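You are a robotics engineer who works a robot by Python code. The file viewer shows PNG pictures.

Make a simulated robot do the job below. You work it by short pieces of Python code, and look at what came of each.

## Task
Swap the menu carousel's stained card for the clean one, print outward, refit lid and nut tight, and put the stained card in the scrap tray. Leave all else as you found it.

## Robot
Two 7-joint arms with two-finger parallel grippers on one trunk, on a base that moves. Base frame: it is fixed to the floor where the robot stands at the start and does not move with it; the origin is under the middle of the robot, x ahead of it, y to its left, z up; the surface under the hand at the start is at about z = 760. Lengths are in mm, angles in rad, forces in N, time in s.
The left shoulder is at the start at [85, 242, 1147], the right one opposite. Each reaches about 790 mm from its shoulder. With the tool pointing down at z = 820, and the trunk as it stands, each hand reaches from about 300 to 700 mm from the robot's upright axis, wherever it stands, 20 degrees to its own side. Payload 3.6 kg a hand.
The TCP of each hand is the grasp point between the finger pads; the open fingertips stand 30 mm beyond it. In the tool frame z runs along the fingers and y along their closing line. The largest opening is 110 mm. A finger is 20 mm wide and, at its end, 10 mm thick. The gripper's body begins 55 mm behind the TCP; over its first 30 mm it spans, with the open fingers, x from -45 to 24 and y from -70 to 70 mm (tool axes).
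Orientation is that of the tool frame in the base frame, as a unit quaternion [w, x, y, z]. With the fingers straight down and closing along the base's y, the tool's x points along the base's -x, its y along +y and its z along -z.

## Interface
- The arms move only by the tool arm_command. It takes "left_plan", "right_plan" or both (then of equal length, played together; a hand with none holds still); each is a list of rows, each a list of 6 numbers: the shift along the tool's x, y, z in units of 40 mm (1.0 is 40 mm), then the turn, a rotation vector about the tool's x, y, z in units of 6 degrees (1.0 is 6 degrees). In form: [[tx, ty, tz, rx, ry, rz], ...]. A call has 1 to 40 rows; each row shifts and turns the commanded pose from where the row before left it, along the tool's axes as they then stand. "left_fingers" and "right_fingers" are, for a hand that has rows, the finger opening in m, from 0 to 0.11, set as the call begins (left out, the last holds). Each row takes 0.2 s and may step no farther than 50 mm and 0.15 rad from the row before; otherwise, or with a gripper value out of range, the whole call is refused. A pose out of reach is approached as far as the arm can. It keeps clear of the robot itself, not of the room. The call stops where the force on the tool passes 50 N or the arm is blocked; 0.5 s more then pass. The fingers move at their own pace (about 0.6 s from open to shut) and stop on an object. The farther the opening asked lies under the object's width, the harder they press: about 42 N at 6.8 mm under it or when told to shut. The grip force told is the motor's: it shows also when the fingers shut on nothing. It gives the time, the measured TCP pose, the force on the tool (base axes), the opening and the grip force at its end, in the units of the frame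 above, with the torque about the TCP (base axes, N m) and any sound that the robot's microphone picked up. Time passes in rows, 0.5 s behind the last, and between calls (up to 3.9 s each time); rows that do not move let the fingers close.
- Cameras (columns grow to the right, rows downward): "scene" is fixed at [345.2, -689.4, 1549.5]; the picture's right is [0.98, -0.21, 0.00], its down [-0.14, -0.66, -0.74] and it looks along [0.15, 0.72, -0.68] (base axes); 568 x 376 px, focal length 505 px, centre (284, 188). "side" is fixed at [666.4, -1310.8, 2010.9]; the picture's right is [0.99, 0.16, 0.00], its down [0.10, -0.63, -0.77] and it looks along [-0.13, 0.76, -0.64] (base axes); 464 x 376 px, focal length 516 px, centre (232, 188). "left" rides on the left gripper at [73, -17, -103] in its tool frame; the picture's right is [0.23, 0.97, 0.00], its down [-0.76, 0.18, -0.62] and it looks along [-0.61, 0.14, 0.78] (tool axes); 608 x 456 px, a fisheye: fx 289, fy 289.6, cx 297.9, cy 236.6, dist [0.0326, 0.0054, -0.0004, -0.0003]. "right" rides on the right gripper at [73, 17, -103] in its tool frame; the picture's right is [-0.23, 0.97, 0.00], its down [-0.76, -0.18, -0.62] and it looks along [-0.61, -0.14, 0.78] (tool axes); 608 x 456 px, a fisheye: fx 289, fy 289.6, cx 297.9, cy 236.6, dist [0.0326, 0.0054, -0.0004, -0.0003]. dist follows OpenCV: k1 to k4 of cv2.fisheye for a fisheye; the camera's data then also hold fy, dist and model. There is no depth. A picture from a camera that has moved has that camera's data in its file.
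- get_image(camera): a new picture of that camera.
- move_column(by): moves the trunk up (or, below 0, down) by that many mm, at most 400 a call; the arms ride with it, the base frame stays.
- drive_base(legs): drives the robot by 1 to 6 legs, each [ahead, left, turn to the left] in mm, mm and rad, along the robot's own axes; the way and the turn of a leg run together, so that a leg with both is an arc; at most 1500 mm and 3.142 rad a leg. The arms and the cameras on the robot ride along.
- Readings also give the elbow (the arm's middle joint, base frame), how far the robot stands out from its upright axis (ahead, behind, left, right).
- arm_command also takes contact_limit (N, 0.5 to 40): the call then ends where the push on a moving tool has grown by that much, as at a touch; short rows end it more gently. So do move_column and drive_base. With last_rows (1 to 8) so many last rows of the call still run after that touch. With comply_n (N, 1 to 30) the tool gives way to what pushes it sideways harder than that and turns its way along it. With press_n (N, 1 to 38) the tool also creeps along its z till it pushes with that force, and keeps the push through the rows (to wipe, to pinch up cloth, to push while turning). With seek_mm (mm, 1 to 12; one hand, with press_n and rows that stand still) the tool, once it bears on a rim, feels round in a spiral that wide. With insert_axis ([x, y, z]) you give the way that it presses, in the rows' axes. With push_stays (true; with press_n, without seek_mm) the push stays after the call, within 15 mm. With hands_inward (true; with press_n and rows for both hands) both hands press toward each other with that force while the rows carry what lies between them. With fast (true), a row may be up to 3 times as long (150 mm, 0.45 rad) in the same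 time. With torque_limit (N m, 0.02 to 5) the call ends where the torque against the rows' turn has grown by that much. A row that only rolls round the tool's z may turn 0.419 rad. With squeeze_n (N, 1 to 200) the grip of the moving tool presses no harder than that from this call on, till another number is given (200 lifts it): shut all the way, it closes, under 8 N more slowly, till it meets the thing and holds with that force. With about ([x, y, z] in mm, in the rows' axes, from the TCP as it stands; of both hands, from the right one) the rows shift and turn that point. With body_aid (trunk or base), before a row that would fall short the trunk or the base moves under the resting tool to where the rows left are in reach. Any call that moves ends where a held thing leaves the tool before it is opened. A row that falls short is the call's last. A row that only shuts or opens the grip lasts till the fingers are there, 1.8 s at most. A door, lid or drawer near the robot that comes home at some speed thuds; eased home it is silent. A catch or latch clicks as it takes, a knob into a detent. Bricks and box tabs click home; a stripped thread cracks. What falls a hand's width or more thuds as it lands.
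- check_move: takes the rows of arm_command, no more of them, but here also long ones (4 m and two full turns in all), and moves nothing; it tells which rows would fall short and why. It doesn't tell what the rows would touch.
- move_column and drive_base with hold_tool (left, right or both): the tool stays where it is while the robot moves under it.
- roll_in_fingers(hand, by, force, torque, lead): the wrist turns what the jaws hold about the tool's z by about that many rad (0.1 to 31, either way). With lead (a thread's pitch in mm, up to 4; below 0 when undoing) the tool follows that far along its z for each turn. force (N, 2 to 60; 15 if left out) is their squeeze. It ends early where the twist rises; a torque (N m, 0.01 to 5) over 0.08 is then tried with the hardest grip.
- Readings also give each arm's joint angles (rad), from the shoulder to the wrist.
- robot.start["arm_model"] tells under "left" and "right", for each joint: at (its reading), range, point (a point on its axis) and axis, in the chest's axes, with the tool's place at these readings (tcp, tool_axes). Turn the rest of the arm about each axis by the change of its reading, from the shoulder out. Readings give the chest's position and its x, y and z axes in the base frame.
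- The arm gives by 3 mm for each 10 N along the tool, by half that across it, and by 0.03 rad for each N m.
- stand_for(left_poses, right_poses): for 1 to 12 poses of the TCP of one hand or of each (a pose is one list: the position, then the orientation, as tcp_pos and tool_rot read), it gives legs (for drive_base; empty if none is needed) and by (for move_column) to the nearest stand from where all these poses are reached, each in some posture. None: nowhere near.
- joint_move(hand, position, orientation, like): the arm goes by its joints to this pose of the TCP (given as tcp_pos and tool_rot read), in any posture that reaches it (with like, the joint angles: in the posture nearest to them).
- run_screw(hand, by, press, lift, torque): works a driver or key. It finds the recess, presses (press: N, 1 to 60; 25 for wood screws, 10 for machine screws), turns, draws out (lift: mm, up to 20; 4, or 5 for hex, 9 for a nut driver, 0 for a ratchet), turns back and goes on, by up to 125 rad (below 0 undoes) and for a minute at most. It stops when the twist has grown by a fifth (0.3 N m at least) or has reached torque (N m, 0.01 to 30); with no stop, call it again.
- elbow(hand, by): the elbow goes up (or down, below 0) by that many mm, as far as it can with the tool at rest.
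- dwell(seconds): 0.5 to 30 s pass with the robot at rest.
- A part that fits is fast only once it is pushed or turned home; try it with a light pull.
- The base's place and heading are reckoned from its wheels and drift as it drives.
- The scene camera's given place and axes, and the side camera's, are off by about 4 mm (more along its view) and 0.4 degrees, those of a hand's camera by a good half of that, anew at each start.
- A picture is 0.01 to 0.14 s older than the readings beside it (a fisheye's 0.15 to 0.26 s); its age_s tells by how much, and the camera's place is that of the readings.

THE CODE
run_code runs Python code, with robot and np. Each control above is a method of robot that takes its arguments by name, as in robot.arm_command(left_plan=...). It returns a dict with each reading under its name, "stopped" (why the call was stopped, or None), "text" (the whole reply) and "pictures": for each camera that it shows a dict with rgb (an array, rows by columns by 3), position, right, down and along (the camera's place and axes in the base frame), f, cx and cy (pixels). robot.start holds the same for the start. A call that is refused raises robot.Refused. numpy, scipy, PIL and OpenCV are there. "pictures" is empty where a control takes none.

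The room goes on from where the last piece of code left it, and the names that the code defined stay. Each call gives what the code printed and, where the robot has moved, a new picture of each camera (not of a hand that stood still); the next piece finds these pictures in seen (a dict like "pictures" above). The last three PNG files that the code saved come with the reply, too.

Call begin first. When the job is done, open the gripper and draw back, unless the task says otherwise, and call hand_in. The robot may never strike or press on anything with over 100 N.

Request:
begin()

```text
The code runs in /workdir/runs/start0.
time_s: 0.0
left_tcp_pos: [275.9, 73.5, 1222.3]
left_tool_rot: [-0.001, -0.001, 1.0, 0.0]
left_ft_force: [0.8, 0.2, -0.8]
left_moment: [0.02, 0.0, 0.0]
left_opening: 110.1
left_grip_force: 0.1
left_joint angles: [2.365, 0.426, -1.197, 2.026, -1.593, 2.274, -2.152]
left_elbow: [323.9, 345.6, 1324.8]
right_tcp_pos: [359.9, -198.3, 1131.7]
right_tool_rot: [-0.001, 0.0, 1.0, 0.0]
right_ft_force: [0.0, 0.5, -0.2]
right_moment: [0.0, -0.02, -0.01]
right_opening: 110.2
right_grip_force: 0.1
right_joint angles: [2.107, 0.881, -1.325, 2.187, -1.937, 2.339, -2.602]
right_elbow: [290.5, -467.2, 1230.7]
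trunk travel left (down, up): [-263.0, 500.0]
robot x, y, heading: [1.3, 1.3, -0.005]
stands out: [417.0, 271.0, 413.0, 532.0]
chest position: [65.9, 0.2, 1150.4]
chest axes: [[0.9831, 0.0, -0.1828], [0.0, 1.0, 0.0001], [0.1828, -0.0001, 0.9831]]
at 0 s; pictures: scene, right, left, side
```

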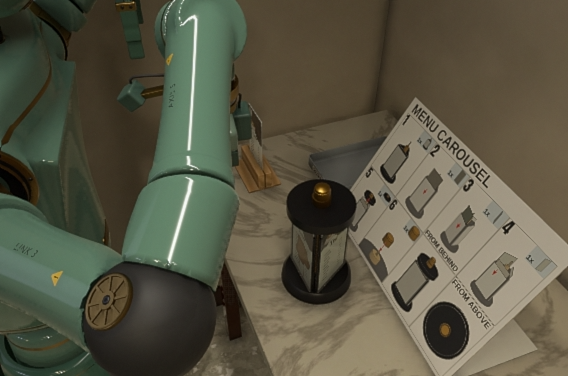

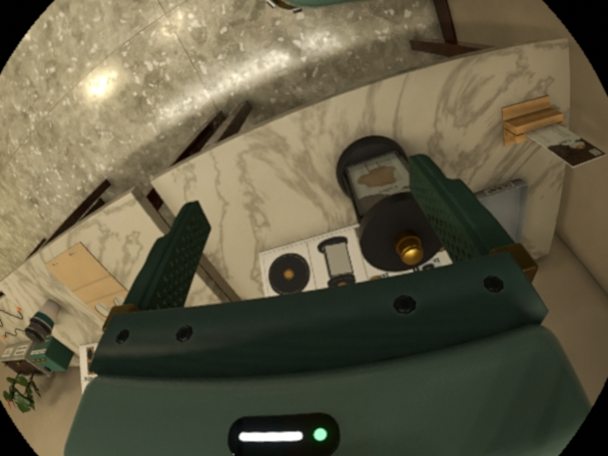

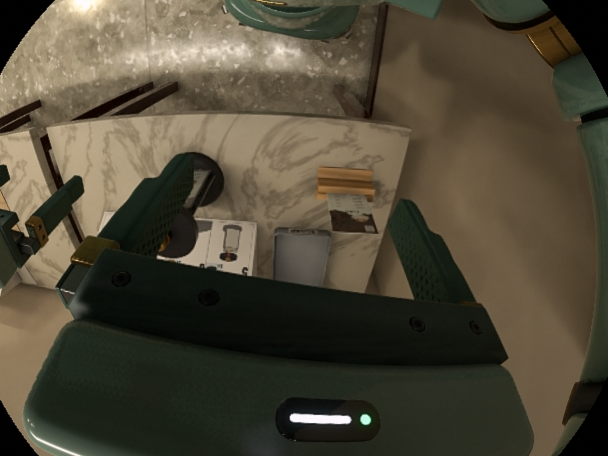

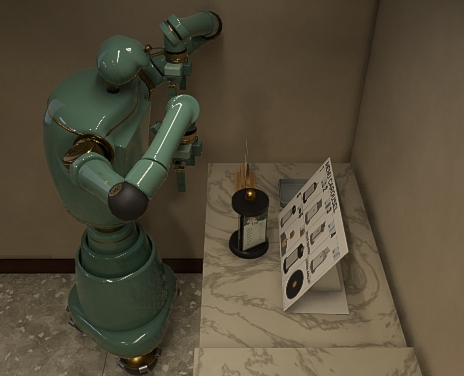

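```python
from PIL import Image
import os
print(os.getcwd())
print(robot.start.keys())
P=robot.start['pictures']
for k,v in P.items():
    print(k,{a:(b if a!='rgb' else b.shape) for a,b in v.items()})
def crop(p,box,s,name):
    im=Image.fromarray(p['rgb']).crop(box)
    im=im.resize((int(im.width*s),int(im.height*s)),Image.LANCZOS); im.save(name)
crop(P['scene'],(340,85,568,376),4,'a.png')
crop(P['scene'],(220,85,400,320),4,'b.png')
crop(P['side'],(200,130,380,330),5,'c.png')
print(robot.start['arm_model'])
```

```text
/workdir/runs/start0
dict_keys(['stopped', 'text', 'time_s', 'left_tcp_pos', 'left_tool_rot', 'left_ft_force', 'left_moment', 'left_opening', 'left_grip_force', 'left_joint angles', 'left_elbow', 'right_tcp_pos', 'right_tool_rot', 'right_ft_force', 'right_moment', 'right_opening', 'right_grip_force', 'right_joint angles', 'right_elbow', 'trunk travel left (down, up)', 'robot x, y, heading', 'stands out', 'chest position', 'chest axes', 'pictures', 'arm_model'])
scene {'position': array([ 345.2, -689.4, 1549.5]), 'right': array([ 0.9776, -0.2106,  0.    ]), 'down': array([-0.1425, -0.6616, -0.7362]), 'along': array([ 0.155 ,  0.7197, -0.6768]), 'f': 504.9, 'cx': 284.0, 'cy': 188.0, 'age_s': 0.052, 'rgb': (376, 568, 3)}
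right {'position': array([ 288. , -180.9, 1235.1]), 'right': array([2.261e-01, 9.741e-01, 4.000e-04]), 'down': array([ 0.7632, -0.1773,  0.6213]), 'along': array([ 0.6053, -0.1402, -0.7835]), 'f': 289.0, 'cx': 297.9, 'cy': 236.6, 'fy': 289.6, 'dist': array([ 0.0326,  0.0054, -0.0004, -0.0003]), 'model': 'fisheye', 'age_s': 0.227, 'rgb': (456, 608, 3)}
left {'position': array([ 202.7,   57.3, 1325.9]), 'right': array([-2.309e-01,  9.730e-01,  1.000e-04]), 'down': array([0.7625, 0.1808, 0.6213]), 'along': array([ 0.6044,  0.1435, -0.7836]), 'f': 289.0, 'cx': 297.9, 'cy': 236.6, 'fy': 289.6, 'dist': array([ 0.0326,  0.0054, -0.0004, -0.0003]), 'model': 'fisheye', 'age_s': 0.203, 'rgb': (456, 608, 3)}
side {'position': array([  666.4, -1310.8,  2010.9]), 'right': array([0.9866, 0.1632, 0.    ]), 'down': array([ 0.1042, -0.6299, -0.7697]), 'along': array([-0.1256,  0.7594, -0.6384]), 'f': 516.5, 'cx': 232.0, 'cy': 188.0, 'age_s': 0.075, 'rgb': (376, 464, 3)}
{'left': {'at': [2.36475, 0.42638, -1.19799, 2.02633, -1.59383, 2.27451, -2.15147], 'range': [[-1.15192, 2.96706], [-0.40143, 2.56563], [-2.56563, 2.56563], [0.03491, 2.51327], [-2.86234, 2.86234], [-2.86234, 2.86234], [-3.00197, 3.00197]], 'point': [[19.4, 173.8, 0.2], [19.4, 241.8, 0.2], [79.1, 280.5, 61.0], [218.7, 346.1, 218.3], [210.5, 259.1, 259.6], [157.3, 74.4, 296.9], [167.3, 74.3, 242.8]], 'axis': [[0.0, -1.0, 0.0001], [-0.7135, 0.0001, 0.7006], [-0.6379, -0.4136, -0.6496], [0.77, -0.3317, -0.545], [0.2717, 0.9434, -0.1902], [0.6203, 0.477, 0.6227], [-0.1819, 0.0015, 0.9833]], 'slides': [False, False, False, False, False, False, False], 'tcp': [191.8, 74.1, 110.1], 'tool_axes': [[-0.9833, -0.0018, -0.1819], [-0.0015, 1.0, -0.0018], [0.1819, -0.0015, -0.9833]]}, 'right': {'at': [2.10731, 0.88087, -1.32401, 2.1869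, -1.93679, 2.33839, -2.60316], 'range': [[-1.15192, 2.96706], [-0.40143, 2.56563], [-2.56563, 2.56563], [0.03491, 2.51327], [-2.86234, 2.86234], [-2.86234, 2.86234], [-3.00197, 3.00197]], 'point': [[19.4, -173.6, 0.2], [19.4, -241.6, 0.2], [70.6, -313.8, 30.7], [205.1, -464.3, 119.1], [236.7, -384.7, 164.0], [257.5, -198.8, 221.8], [267.5, -198.7, 167.8]], 'axis': [[0.0, -1.0, 0.0001], [0.5115, -0.0001, -0.8593], [0.547, -0.7712, 0.3257], [-0.6579, -0.1554, 0.7369], [0.1064, 0.9495, 0.2953], [-0.3457, 0.7435, -0.5724], [0.1821, 0.0004, -0.9833]], 'slides': [False, False, False, False, False, False, False], 'tcp': [292.1, -198.7, 35.0], 'tool_axes': [[-0.9833, -0.0001, -0.1822], [-0.0002, 1.0, 0.0004], [0.1821, 0.0004, -0.9833]]}}
at 0 s; pictures: a.png, b.png, c.png
```

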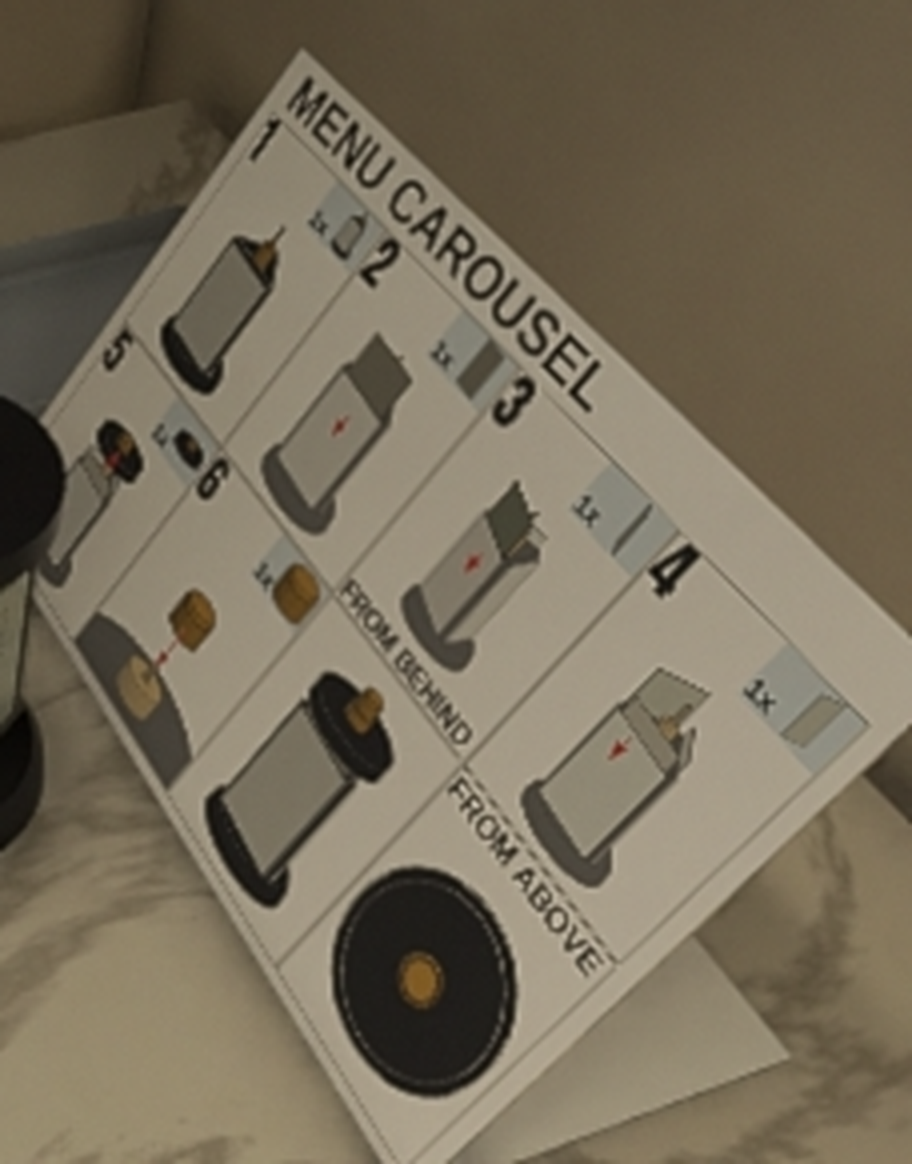

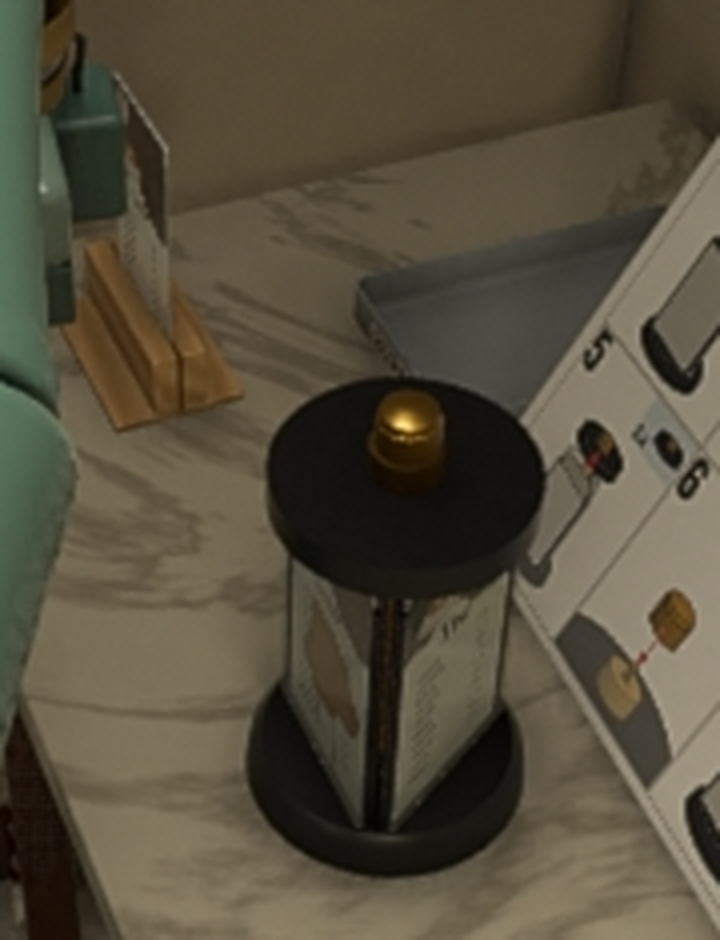

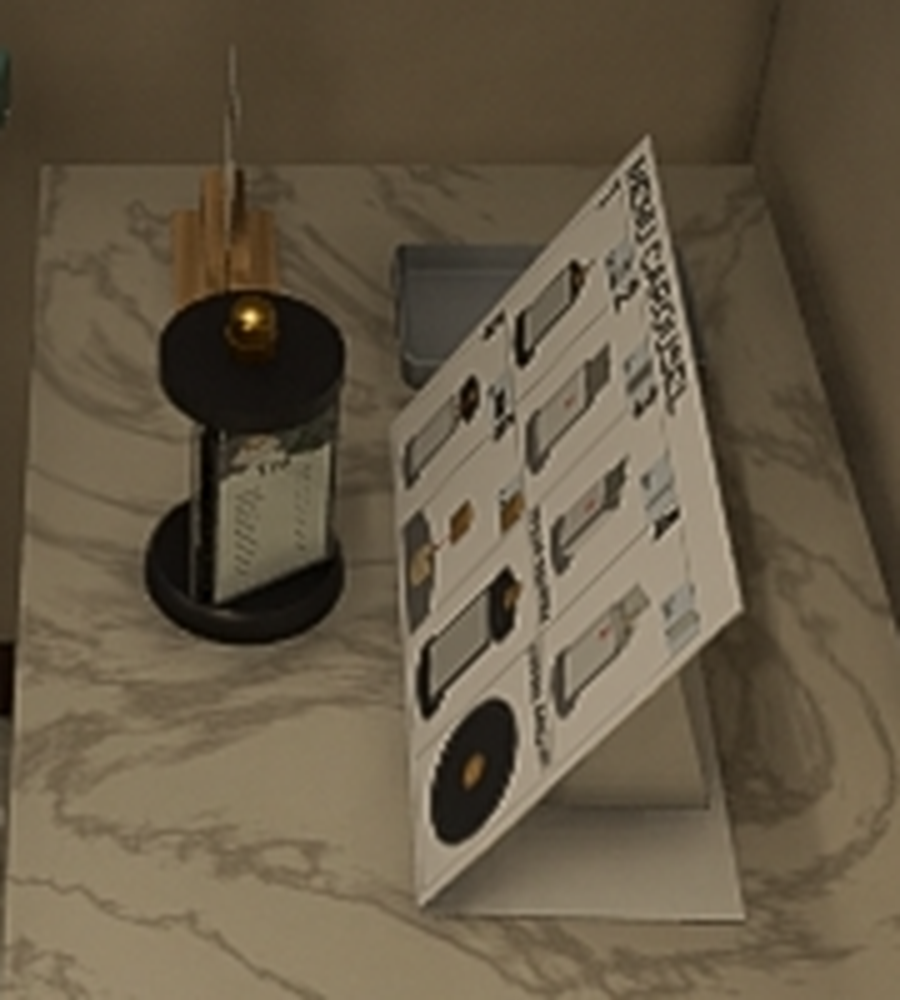

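```python
import cv2
from scipy.spatial.transform import Rotation as Rot
from PIL import ImageDraw
np.set_printoptions(precision=3,suppress=True,linewidth=150)
def ray(p,u,v):
    if p.get('model')=='fisheye':
        K=np.array([[p['f'],0,p['cx']],[0,p['fy'],p['cy']],[0,0,1.]])
        xd=(u-p['cx'])/p['f']; yd=(v-p['cy'])/p['fy']; td=np.hypot(xd,yd); t=td; k=p['dist']
        for _ in range(20):
            f=t*(1+k[0]*t**2+k[1]*t**4+k[2]*t**6+k[3]*t**8)-td
            df=1+3*k[0]*t**2+5*k[1]*t**4+7*k[2]*t**6+9*k[3]*t**8
            t-=f/df
        s=np.sin(t)/td if td>1e-9 else 1
        d=p['right']*xd*s+p['down']*yd*s+p['along']*np.cos(t)
    else:
        d=p['right']*(u-p['cx'])/p['f']+p['down']*(v-p['cy'])/p['f']+p['along']
    return np.array(p['position'],float),d/np.linalg.norm(d)
def proj(p,X):
    X=np.atleast_2d(np.array(X,float))-p['position']
    x,y,z=X@p['right'],X@p['down'],X@p['along']
    if p.get('model')=='fisheye':
        r=np.hypot(x,y); t=np.arctan2(r,z); k=p['dist']
        td=t*(1+k[0]*t**2+k[1]*t**4+k[2]*t**6+k[3]*t**8)
        s=td/np.maximum(r,1e-9)
        return np.c_[p['cx']+p['f']*x*s,p['cy']+p['fy']*y*s]
    return np.c_[p['cx']+p['f']*x/z,p['cy']+p['f']*y/z]
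def onz(p,u,v,z):
    o,d=ray(p,u,v); return o+d*(z-o[2])/d[2]
def tri(*obs):
    A=np.zeros((3,3));b=np.zeros(3);R=[]
    for p,u,v in obs:
        o,d=ray(p,u,v);M=np.eye(3)-np.outer(d,d);A+=M;b+=M@o;R.append((o,M))
    X=np.linalg.solve(A,b)
    return X,[round(float(np.linalg.norm(M@(X-o))),1) for o,M in R]
print('nut',tri((P['scene'],322,191),(P['side'],250.4,194.5),(P['right'],410,252)))
print('table corner',tri((P['side'],209,163),(P['right'],568,39),(P['left'],411,128)))
print('card top a',tri((P['scene'],249,103),(P['left'],378,233),(P['right'],605,153)))
print('card top b',tri((P['scene'],261.5,122),(P['left'],333,231),(P['right'],573,166)))
for n,(u,v) in dict(tray1=(275,229),tray2=(331,230),st1=(319,168),st2=(373,169),st3=(374,201),st4=(318,196),edge1=(50,126),edge2=(230,113),edge3=(411,128)).items(): print(n,onz(P['left'],u,v,760))
for n,(u,v) in dict(sheetbl=(279,214),sheetbr=(284,311),back=(349,313),base=(249,246)).items(): print(n,onz(P['side'],u,v,760))
print('sheet top',tri((P['scene'],416,97),(P['side'],329.6,157)))
crop(P['right'],(320,80,608,290),4,'a.png')
crop(P['left'],(150,130,420,300),4,'b.png')
```

```text
nut (array([ 530.699, -104.758,  983.85 ]), [4.7, 7.1, 6.7])
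table corner (array([306.571, 319.904, 764.993]), [6.2, 6.3, 0.7])
card top a (array([468.852, 267.717, 929.19 ]), [4.9, 1.2, 5.8])
card top b (array([482.782, 187.365, 931.122]), [5.0, 1.9, 6.4])
tray1 [629.051 100.795 760.   ]
tray2 [600.2   235.525 760.   ]
st1 [447.113 161.712 760.   ]
st2 [419.16  276.715 760.   ]
st3 [495.405 309.148 760.   ]
st4 [514.784 178.19  760.   ]
edge1 [ 445.697 -502.52   760.   ]
edge2 [367.936 -41.101 760.   ]
edge3 [306.866 322.511 760.   ]
sheetbl [609.915  60.908 760.   ]
sheetbr [ 664.182 -358.083  760.   ]
back [ 853.133 -334.073  760.   ]
base [ 525.877 -113.046  760.   ]
sheet top (array([ 756.087,   49.262, 1037.489]), [0.6, 0.6])
at 0 s; pictures: a.png, b.png
```

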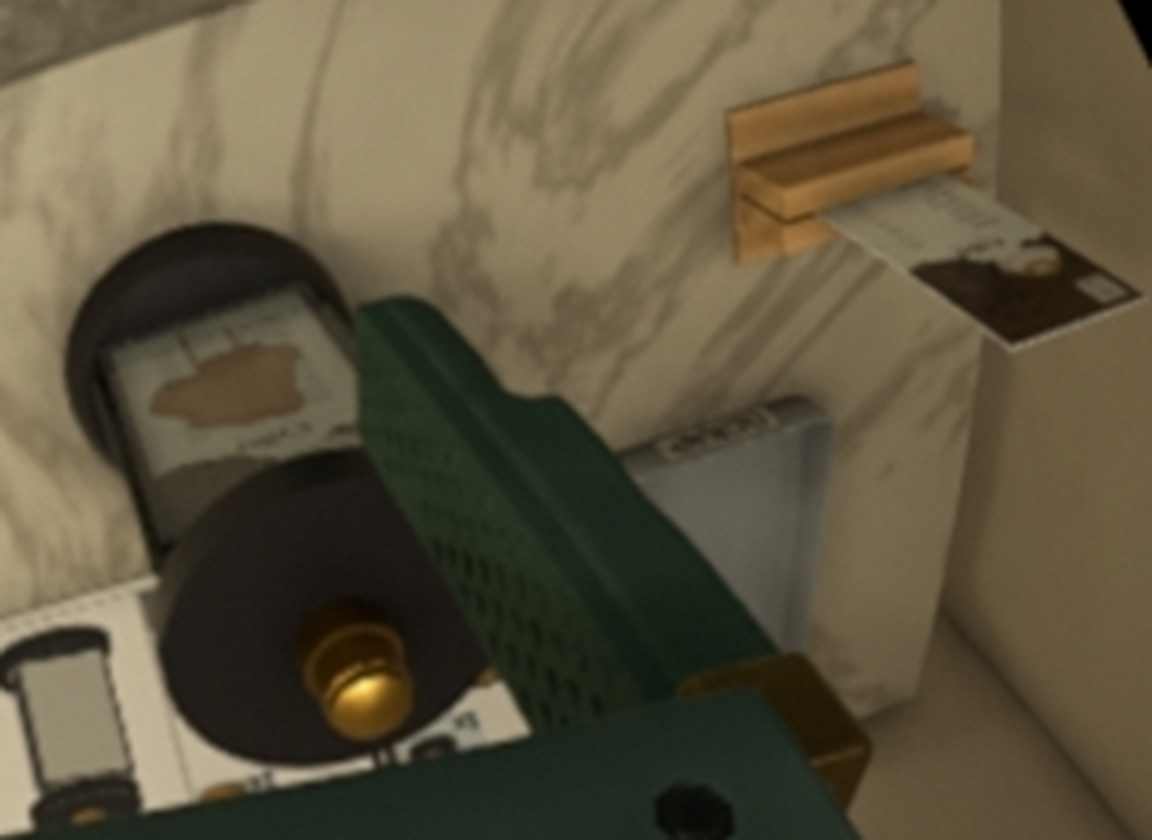

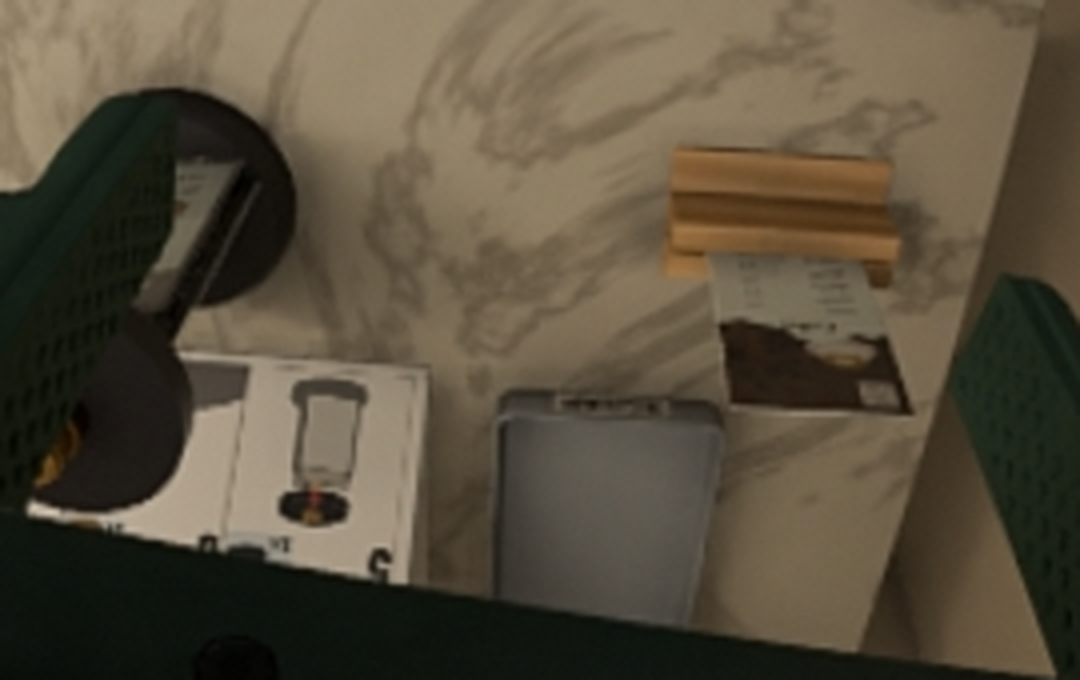

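```python
for uv in [(10,273),(190,273)]: print('wall foot',onz(P['side'],*uv,0))
for uv in [(209,163),(350,163),(200,340),(405,345)]: print('table',onz(P['side'],*uv,760))
S={k:v for k,v in robot.start.items()}
def upd(r):
    for k,v in r.items():
        if k!='pictures': S[k]=v
    return r
def q2R(q): return Rot.from_quat([q[1],q[2],q[3],q[0]]).as_matrix()
def R2q(R):
    q=Rot.from_matrix(R).as_quat(); return [float(q[3]),float(q[0]),float(q[1]),float(q[2])]
def pose(h): return np.array(S[h+'_tcp_pos'],float),q2R(S[h+'_tool_rot'])
def Rz(d): return Rot.from_euler('z',d,degrees=True).as_matrix()
def Ry(d): return Rot.from_euler('y',d,degrees=True).as_matrix()
def Rx(d): return Rot.from_euler('x',d,degrees=True).as_matrix()
DOWN=np.diag([-1.,1,-1])
def rows_between(p0,R0,p1,R1,step=25,astep=6,n=None):
    rv=Rot.from_matrix(R0.T@R1).as_rotvec()
    if n is None: n=max(1,int(np.ceil(np.linalg.norm(p1-p0)/step)),int(np.ceil(np.degrees(np.linalg.norm(rv))/astep)))
    rows=[];R=R0.copy();dR=Rot.from_rotvec(rv/n).as_matrix()
    for i in range(n):
        t=R.T@((p1-p0)/n)
        rows.append([float(x) for x in list(t/40)+list(np.degrees(rv/n)/6)]); R=R@dR
    return rows
def plan(h,ways,step=25,astep=6):
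    p,R=pose(h);rows=[]
    for p1,R1 in ways:
        p1=p if p1 is None else np.array(p1,float); R1=R if R1 is None else R1
        rows+=rows_between(p,R,p1,R1,step,astep);p,R=p1,R1
    return rows
def show(h):
    p,R=pose(h)
    print(h,'t',S['time_s'],'pos',p,'z',R[:,2],'y',R[:,1],'F',S[h+'_ft_force'],'M',S[h+'_moment'],'open',S[h+'_opening'],'grip',S[h+'_grip_force'],'| stopped:',S.get('stopped'))
def cmd(h,rows,fingers=None,quiet=False,**kw):
    r=None
    for i in range(0,len(rows),40):
        a={h+'_plan':rows[i:i+40]}
        if fingers is not None: a[h+'_fingers']=fingers/1000
        r=upd(robot.arm_command(**a,**kw))
        if r['stopped']: break
    if not quiet: show(h)
    ex=[l for l in r['text'].split('\n') if not any(l.startswith(k) for k in ('time_s','left_','right_','trunk travel','robot x','stands out','chest'))]
    if ex and not quiet: print('   ',ex)
    return r
def go(h,pos=None,R=None,fingers=None,step=25,astep=6,**kw):
    return cmd(h,plan(h,[(pos,R)],step,astep),fingers,**kw)
def chk(h,ways,step=45,astep=8):
    r=robot.check_move(**{h+'_plan':plan(h,ways,step,astep)}); print(r['text']); return r
def img(c):
    r=robot.get_image(camera=c); return r['pictures'][c]
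Z=[0.]*6
chk('right',[([400,-190,1060],Rz(10)@Ry(-25)@DOWN)])
print((Ry(-25)@DOWN)[:,2])
```

```text
wall foot [-733.24   228.364    0.   ]
wall foot [170.478 377.854   0.   ]
table [303.128 317.729 760.   ]
table [863.574 410.436 760.   ]
table [ 440.694 -495.224  760.   ]
table [1005.568 -418.052  760.   ]
every row is in reach
[ 0.423  0.    -0.906]
at 0 s; pictures: scene, side
```

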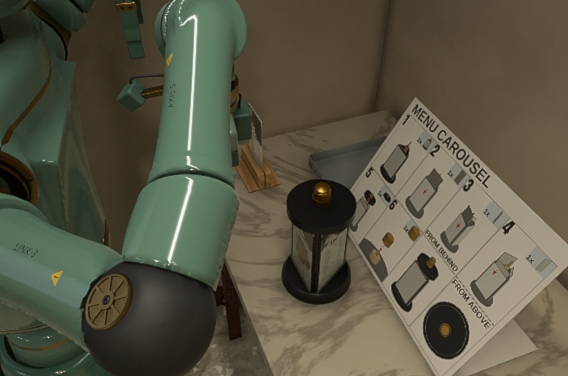

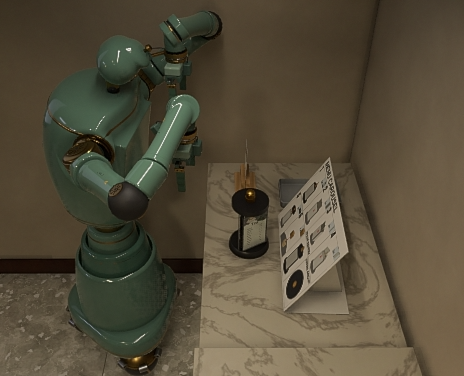

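```python
r=go('right',[420,-160,1075],Rz(10)@Ry(-25)@DOWN)
V={}
V['r1']=img('right')
crop(V['r1'],(200,30,500,300),4,'a.png')
print(S['right_elbow'],S['left_elbow'],S['chest position'])
```

```text
right t 1.5 pos [ 420.5 -159.8 1075.7] z [ 0.416  0.078 -0.906] y [-0.178  0.984  0.003] F [-0.2, 0.2, 0.5] M [0.01, -0.03, 0.01] open 110.2 grip 0.1 | stopped: None
    ["right joints allow a turn about the tool's z of: [5.934, -0.698]"]
[305.1, -455.8, 1198.1] [323.9, 345.6, 1324.8] [66.0, 0.3, 1150.4]
at 2 s; pictures: scene, right, side, a.png
```

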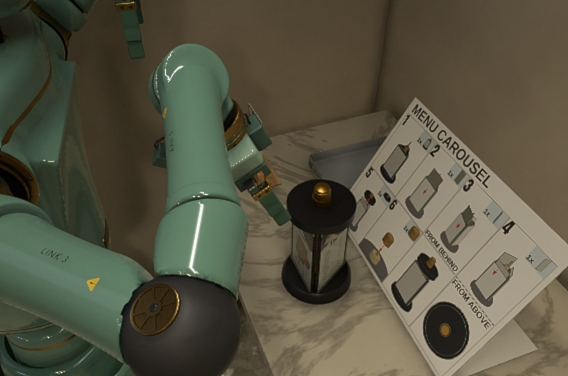

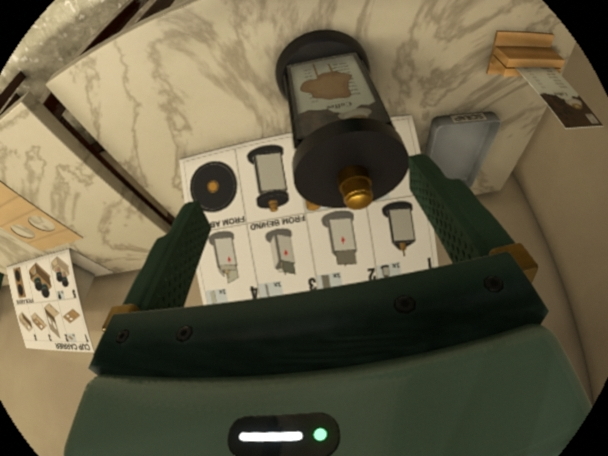

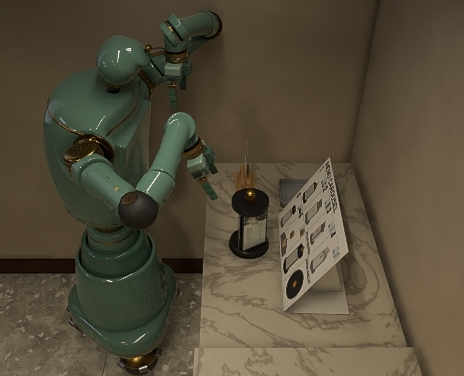

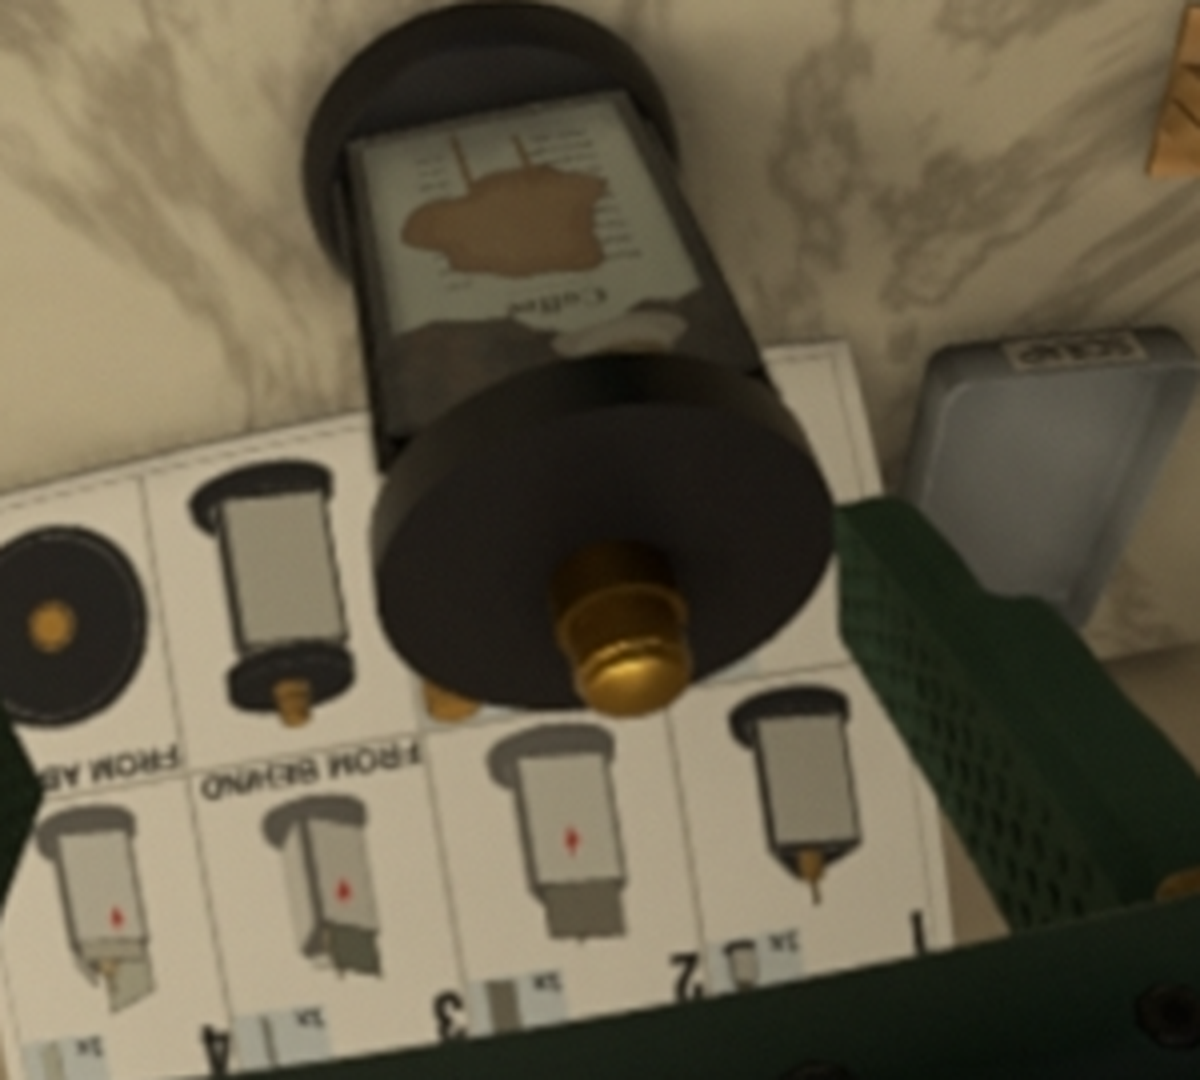

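```python
def virt(p,X,span,size=900,up=(0,0,1),name=None,gain=1.0,gamma=1.0):
    X=np.array(X,float);o=np.array(p['position'],float);a=X-o;D=np.linalg.norm(a);a/=D
    r=np.cross(a,np.array(up,float));r/=np.linalg.norm(r);d=np.cross(a,r)
    f=size*D/span
    u,v=np.meshgrid(np.arange(size),np.arange(size))
    pts=o+a+np.outer((u.ravel()-size/2)/f,r)+np.outer((v.ravel()-size/2)/f,d)
    m=proj(p,pts).astype(np.float32)
    out=cv2.remap(p['rgb'],m[:,0].reshape(size,size),m[:,1].reshape(size,size),cv2.INTER_CUBIC)
    out=(np.clip((out/255.*gain),0,1)**gamma*255).astype(np.uint8)
    c=dict(position=o,right=r,down=d,along=a,f=f,cx=size/2,cy=size/2,rgb=out)
    if name: Image.fromarray(out).save(name)
    return c
def draw(c,curves,name,col=(0,255,0)):
    im=Image.fromarray(c['rgb']);d=ImageDraw.Draw(im)
    for cv in curves:
        uv=proj(c,cv)
        if len(uv)==1: d.ellipse([uv[0,0]-3,uv[0,1]-3,uv[0,0]+3,uv[0,1]+3],outline=(255,0,0))
        else: d.line([tuple(x) for x in uv],fill=col,width=1)
    im.save(name)
def circ(c,r,z):
    t=np.linspace(0,2*np.pi,73);return np.c_[c[0]+r*np.cos(t),c[1]+r*np.sin(t),np.full(73,z)]
Rt=Rz(15)@Ry(-70)@DOWN
chk('right',[([420,-150,1030],Rt)])
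r=go('right',[420,-150,1030],Rt)
V['r2']=img('right')
c2=virt(V['r2'],[530,-108,960],160,name='a.png',gamma=0.7)
print(S['right_elbow'],S['left_elbow'],S['chest position'])
```

```text
right hand would fall short: row 2, 3, 4, 5, 6 (row 2: joint 4 at its end (1 is at the shoulder); short by 4.0 mm and 0.052 rad; the last pose is in reach with the trunk moved by 100.0 mm; with body_aid the robot looks for a place from which the rows are in reach)
right t 2.3 pos [ 421.4 -157.8 1062.4] z [ 0.584  0.121 -0.803] y [-0.193  0.981  0.007] F [1.3, 0.2, 0.9] M [0.01, -0.02, -0.01] open 110.2 grip 0.1 | stopped: None
    ['right hand out of reach, approached as far as the arm can: row 3 (row 3: joint 4 at its end (1 is at the shoulder); short by 6.0 mm and 0.087 rad)', "right joints allow a turn about the tool's z of: [5.585, -1.396]"]
[300.3, -470.2, 1182.4] [323.9, 345.6, 1324.8] [65.9, 0.2, 1150.4]
at 2 s; pictures: scene, right, side, a.png
```

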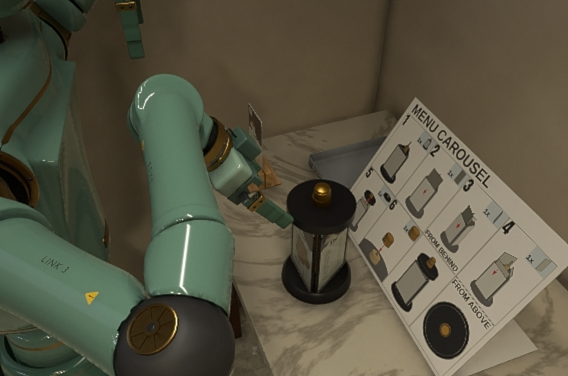

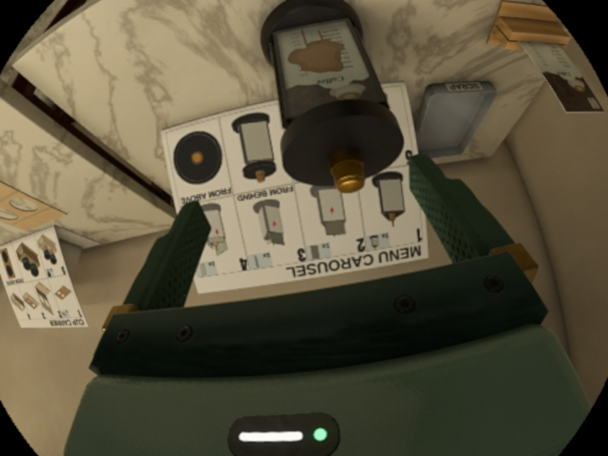

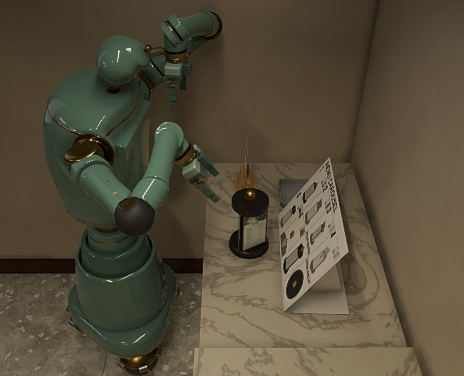

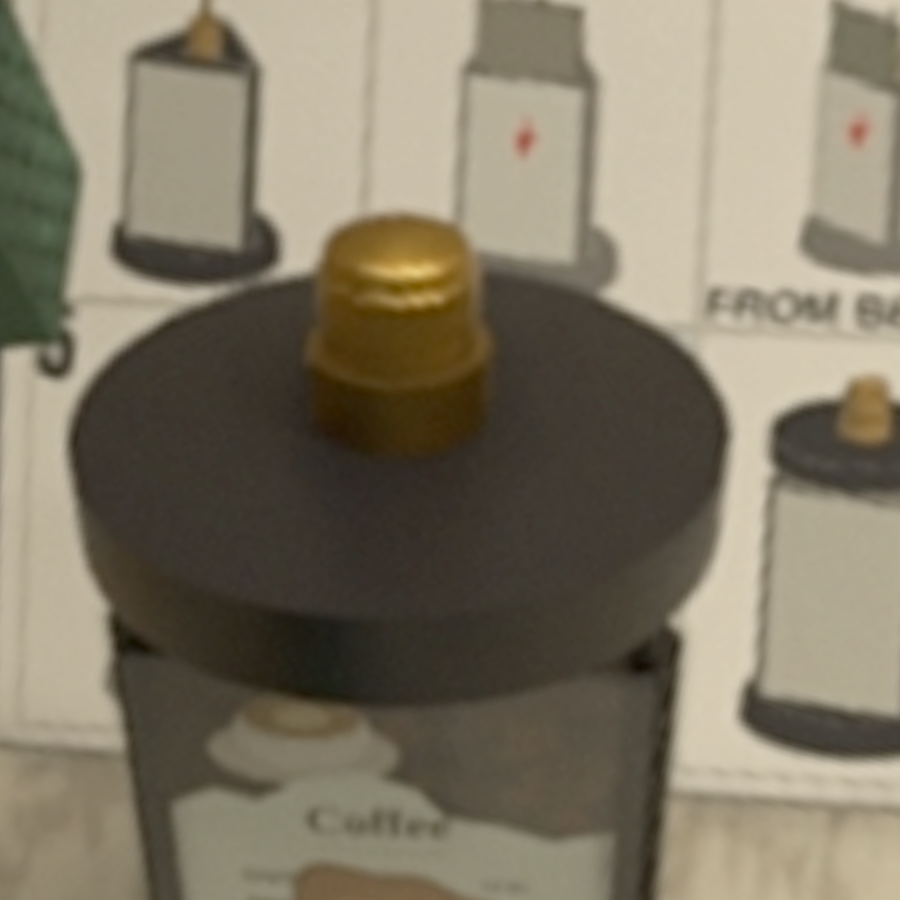

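```python
V['r0']=P['right'];V['l0']=P['left']
c1=virt(V['r1'],[530,-108,950],160,name='a.png',gamma=0.7)
c0=virt(V['r0'],[530,-108,950],160,name='b.png',gamma=0.7)
cs=virt(V['r2'],[680,-130,900],480,size=1200,name='c.png',gamma=0.9)
```

```text
at 2 s; pictures: a.png, b.png, c.png
```

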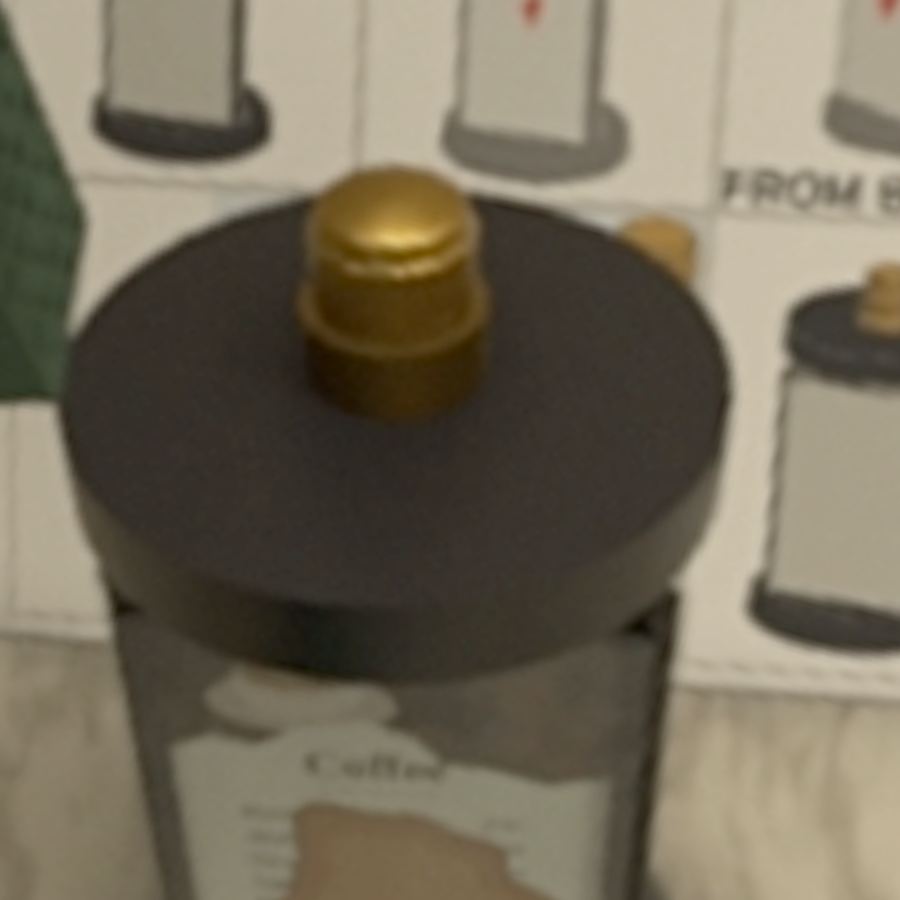

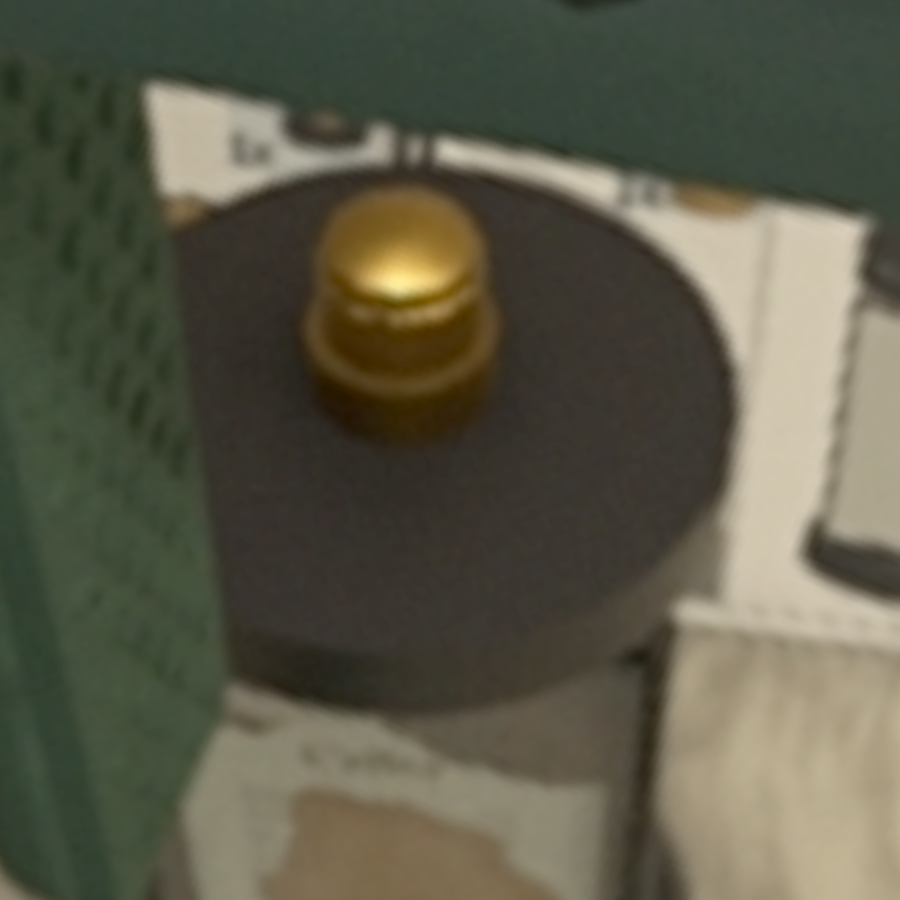

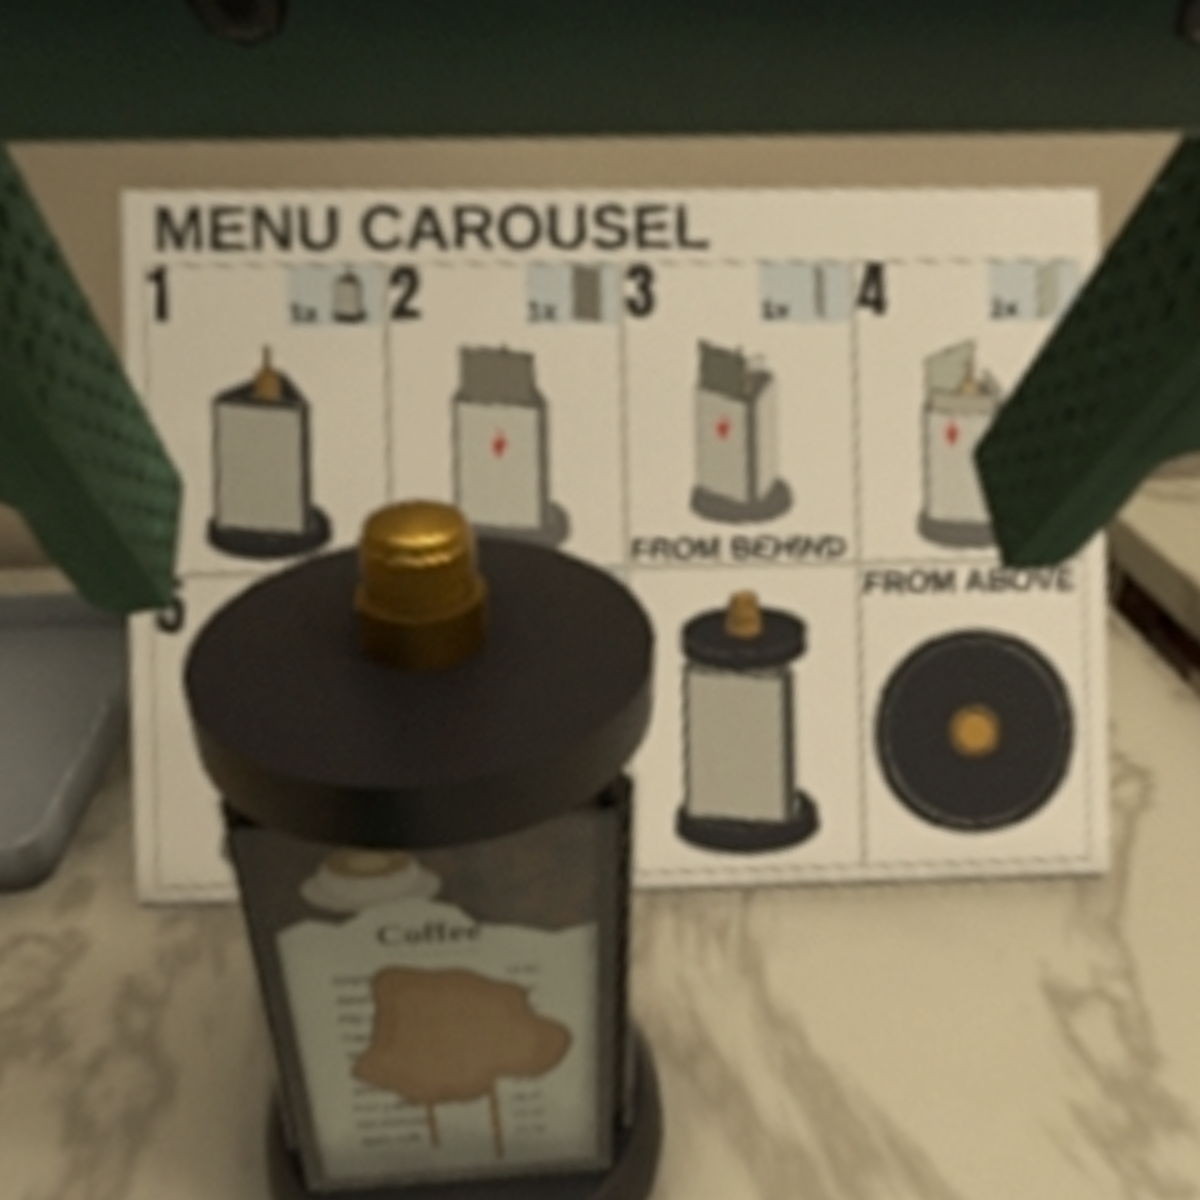

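```python
from scipy.optimize import least_squares
def fitcirc(obs,x0):
    def res(x):
        out=[]
        for c,pts in obs:
            for u,v in pts:
                X=onz(c,u,v,x[2]);out.append(np.hypot(X[0]-x[0],X[1]-x[1])-x[3])
        return out
    s=least_squares(res,x0);return s.x,np.round(s.fun,1)
lidtop=[(c2,[(70,440),(100,372),(200,305),(300,277),(500,278),(600,307),(700,374),(729,435),(330,613),(400,617),(500,606),(200,580)]),
(c1,[(62,400),(100,313),(200,236),(300,201),(500,201),(600,232),(700,310),(730,390),(400,606),(300,595),(500,596)]),
(c0,[(200,223),(300,178),(400,166),(500,174),(600,209),(700,293),(738,410),(330,650),(400,655),(500,646),(600,600)])]
print(fitcirc(lidtop,[530,-108,950,56]))
print('nut top',tri((c2,398,243),(c1,393,205),(c0,402,237)))
print('boss top',tri((c2,400,349),(c1,394,306),(c0,402,328)))
```

```text
(array([ 524.732, -100.406,  970.097,   56.708]), array([-0.9, -0.5,  1.3,  2.3,  0.7, -1. , -1.6, -0.6,  2. ,  2.3,  1.9,  0.6, -0.8, -1. ,  0.2,  1.5,  0.8,  0.3, -1. , -1.3, -1.1, -1.8, -0.9,
       -2.1, -0.6, -0.6,  0.1,  0.5,  0.7,  0.8, -0.1, -0. ,  0.7, -0.5]))
nut top (array([530.548, -99.051, 998.657]), [0.1, 0.6, 0.7])
boss top (array([528.378, -99.493, 980.195]), [0.2, 0.8, 0.6])
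at 2 s; pictures: none, as the robot has not moved
```

```python
for uv in [(367,110),(378,10)]: print('wall foot',onz(P['left'],*uv,0))
def wall(p): # distance of a point from the left wall's foot
    return float((350+0.1655*p[0]-p[1])*0.9866)
def go(h,pos=None,R=None,fingers=None,step=25,astep=6,check=True,**kw):
    rows=plan(h,[(pos,R)],step,astep)
    if check:
        t=robot.check_move(**{h+'_plan':rows[:40]})['text']
        if 'every row is in reach' not in t:
            print('NOT MOVED:',t);return None
    r=cmd(h,rows,fingers,**kw)
    if h=='left' and not kw.get('quiet'): print('    elbow',S['left_elbow'],'wall gap',round(wall(S['left_elbow'])))
    return r
go('right',[430,-160,1130],Rz(10)@DOWN)
r=upd(robot.drive_base(legs=[[28,-180,0]]));print(r['text'])
```

```text
wall foot [429.516 438.351   0.   ]
wall foot [-18.158 347.17    0.   ]
right t 4.1 pos [ 428.3 -158.8 1131. ] z [-0.004  0.002 -1.   ] y [-0.173  0.985  0.002] F [-1.2, -0.4, -0.2] M [0.0, 0.0, -0.02] open 110.2 grip 0.0 | stopped: None
    ["right joints allow a turn about the tool's z of: [6.109, -0.175]"]
time_s: 5.8
left_tcp_pos: [304.1, -102.8, 1223.0]
left_tool_rot: [-0.001, 0.001, 1.0, -0.001]
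left_ft_force: [-0.4, 0.8, 0.2]
left_moment: [-0.01, -0.01, 0.0]
left_opening: 110.1
left_grip_force: 0.0
left_joint angles: [2.365, 0.426, -1.199, 2.025, -1.593, 2.276, -2.152]
left_elbow: [349.5, 170.1, 1324.3]
right_tcp_pos: [455.3, -337.2, 1129.9]
right_tool_rot: [0.0, -0.084, 0.996, 0.001]
right_ft_force: [-0.1, 0.0, -0.6]
right_moment: [0.0, 0.04, 0.03]
right_opening: 110.2
right_grip_force: 0.0
right_joint angles: [2.135, 0.693, -1.461, 1.916, -1.972, 2.248, -2.834]
right_elbow: [350.3, -596.7, 1243.0]
trunk travel left (down, up): [-263.0, 500.0]
robot x, y, heading: [30.3, -176.3, -0.004]
stands out: [483.0, 298.0, 414.0, 481.0]
chest position: [93.4, -176.3, 1150.0]
chest axes: [[0.9832, -0.0042, -0.1826], [0.0041, 1.0, -0.001], [0.1826, 0.0002, 0.9832]]
at 6 s; pictures: scene, right, left, side
```

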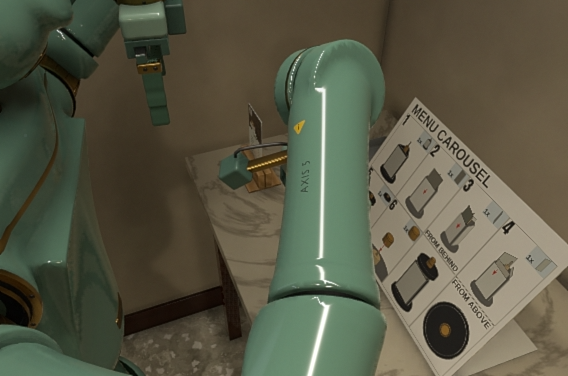

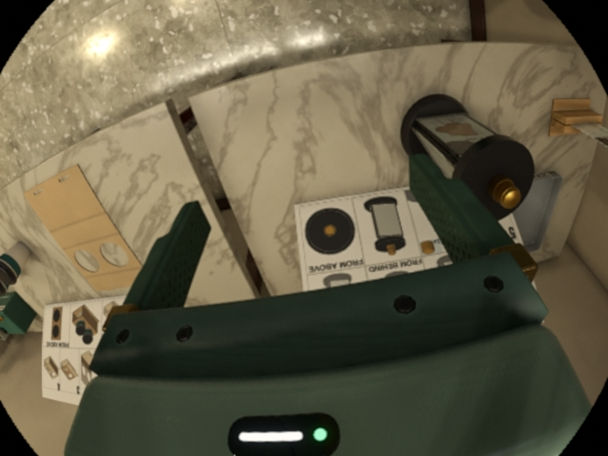

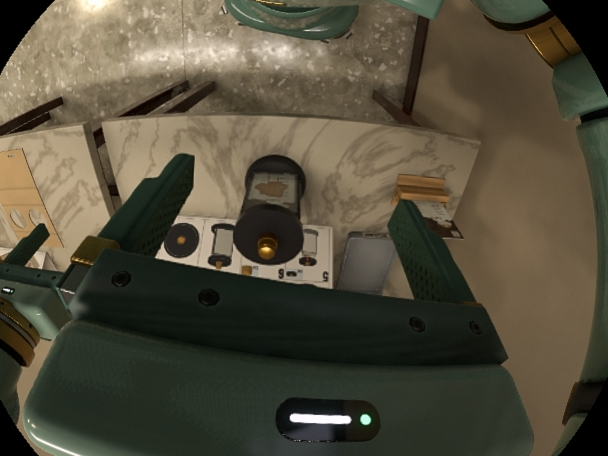

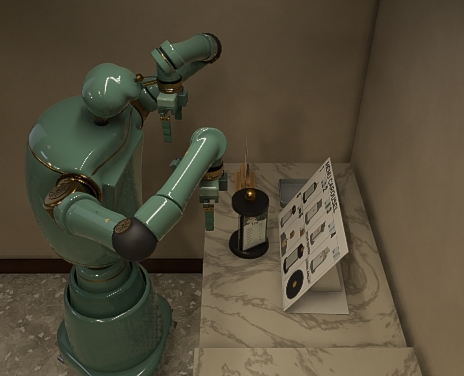

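```python
V['l1']=seen['left'];V['r3']=seen['right']
go('left',[400,150,1120],Rz(10)@Ry(-20)@DOWN)
V['l2']=img('left')
k2=virt(V['l2'],[478,227,860],220,name='a.png',gamma=0.8)
```

```text
left t 8.5 pos [ 384.8  109.5 1135.2] z [ 0.285  0.043 -0.958] y [-0.138  0.99   0.004] F [0.4, 0.2, -0.4] M [0.03, -0.04, -0.05] open 110.1 grip 0.0 | stopped: stopped in row 12 (left hand): the arm was blocked (forearm on something outside); the commanded pose is now the measured one
    ["left joints allow a turn about the tool's z of: [0.349, -5.934]", 'the left forearm leant on something, up to 15 N', 'stops so far: 1', 'stopped in row 12 (left hand): the arm was blocked (forearm on something outside); the commanded pose is now the measured one']
    elbow [219.1, 351.9, 1220.1] wall gap 34
at 8 s; pictures: scene, left, side, a.png
```

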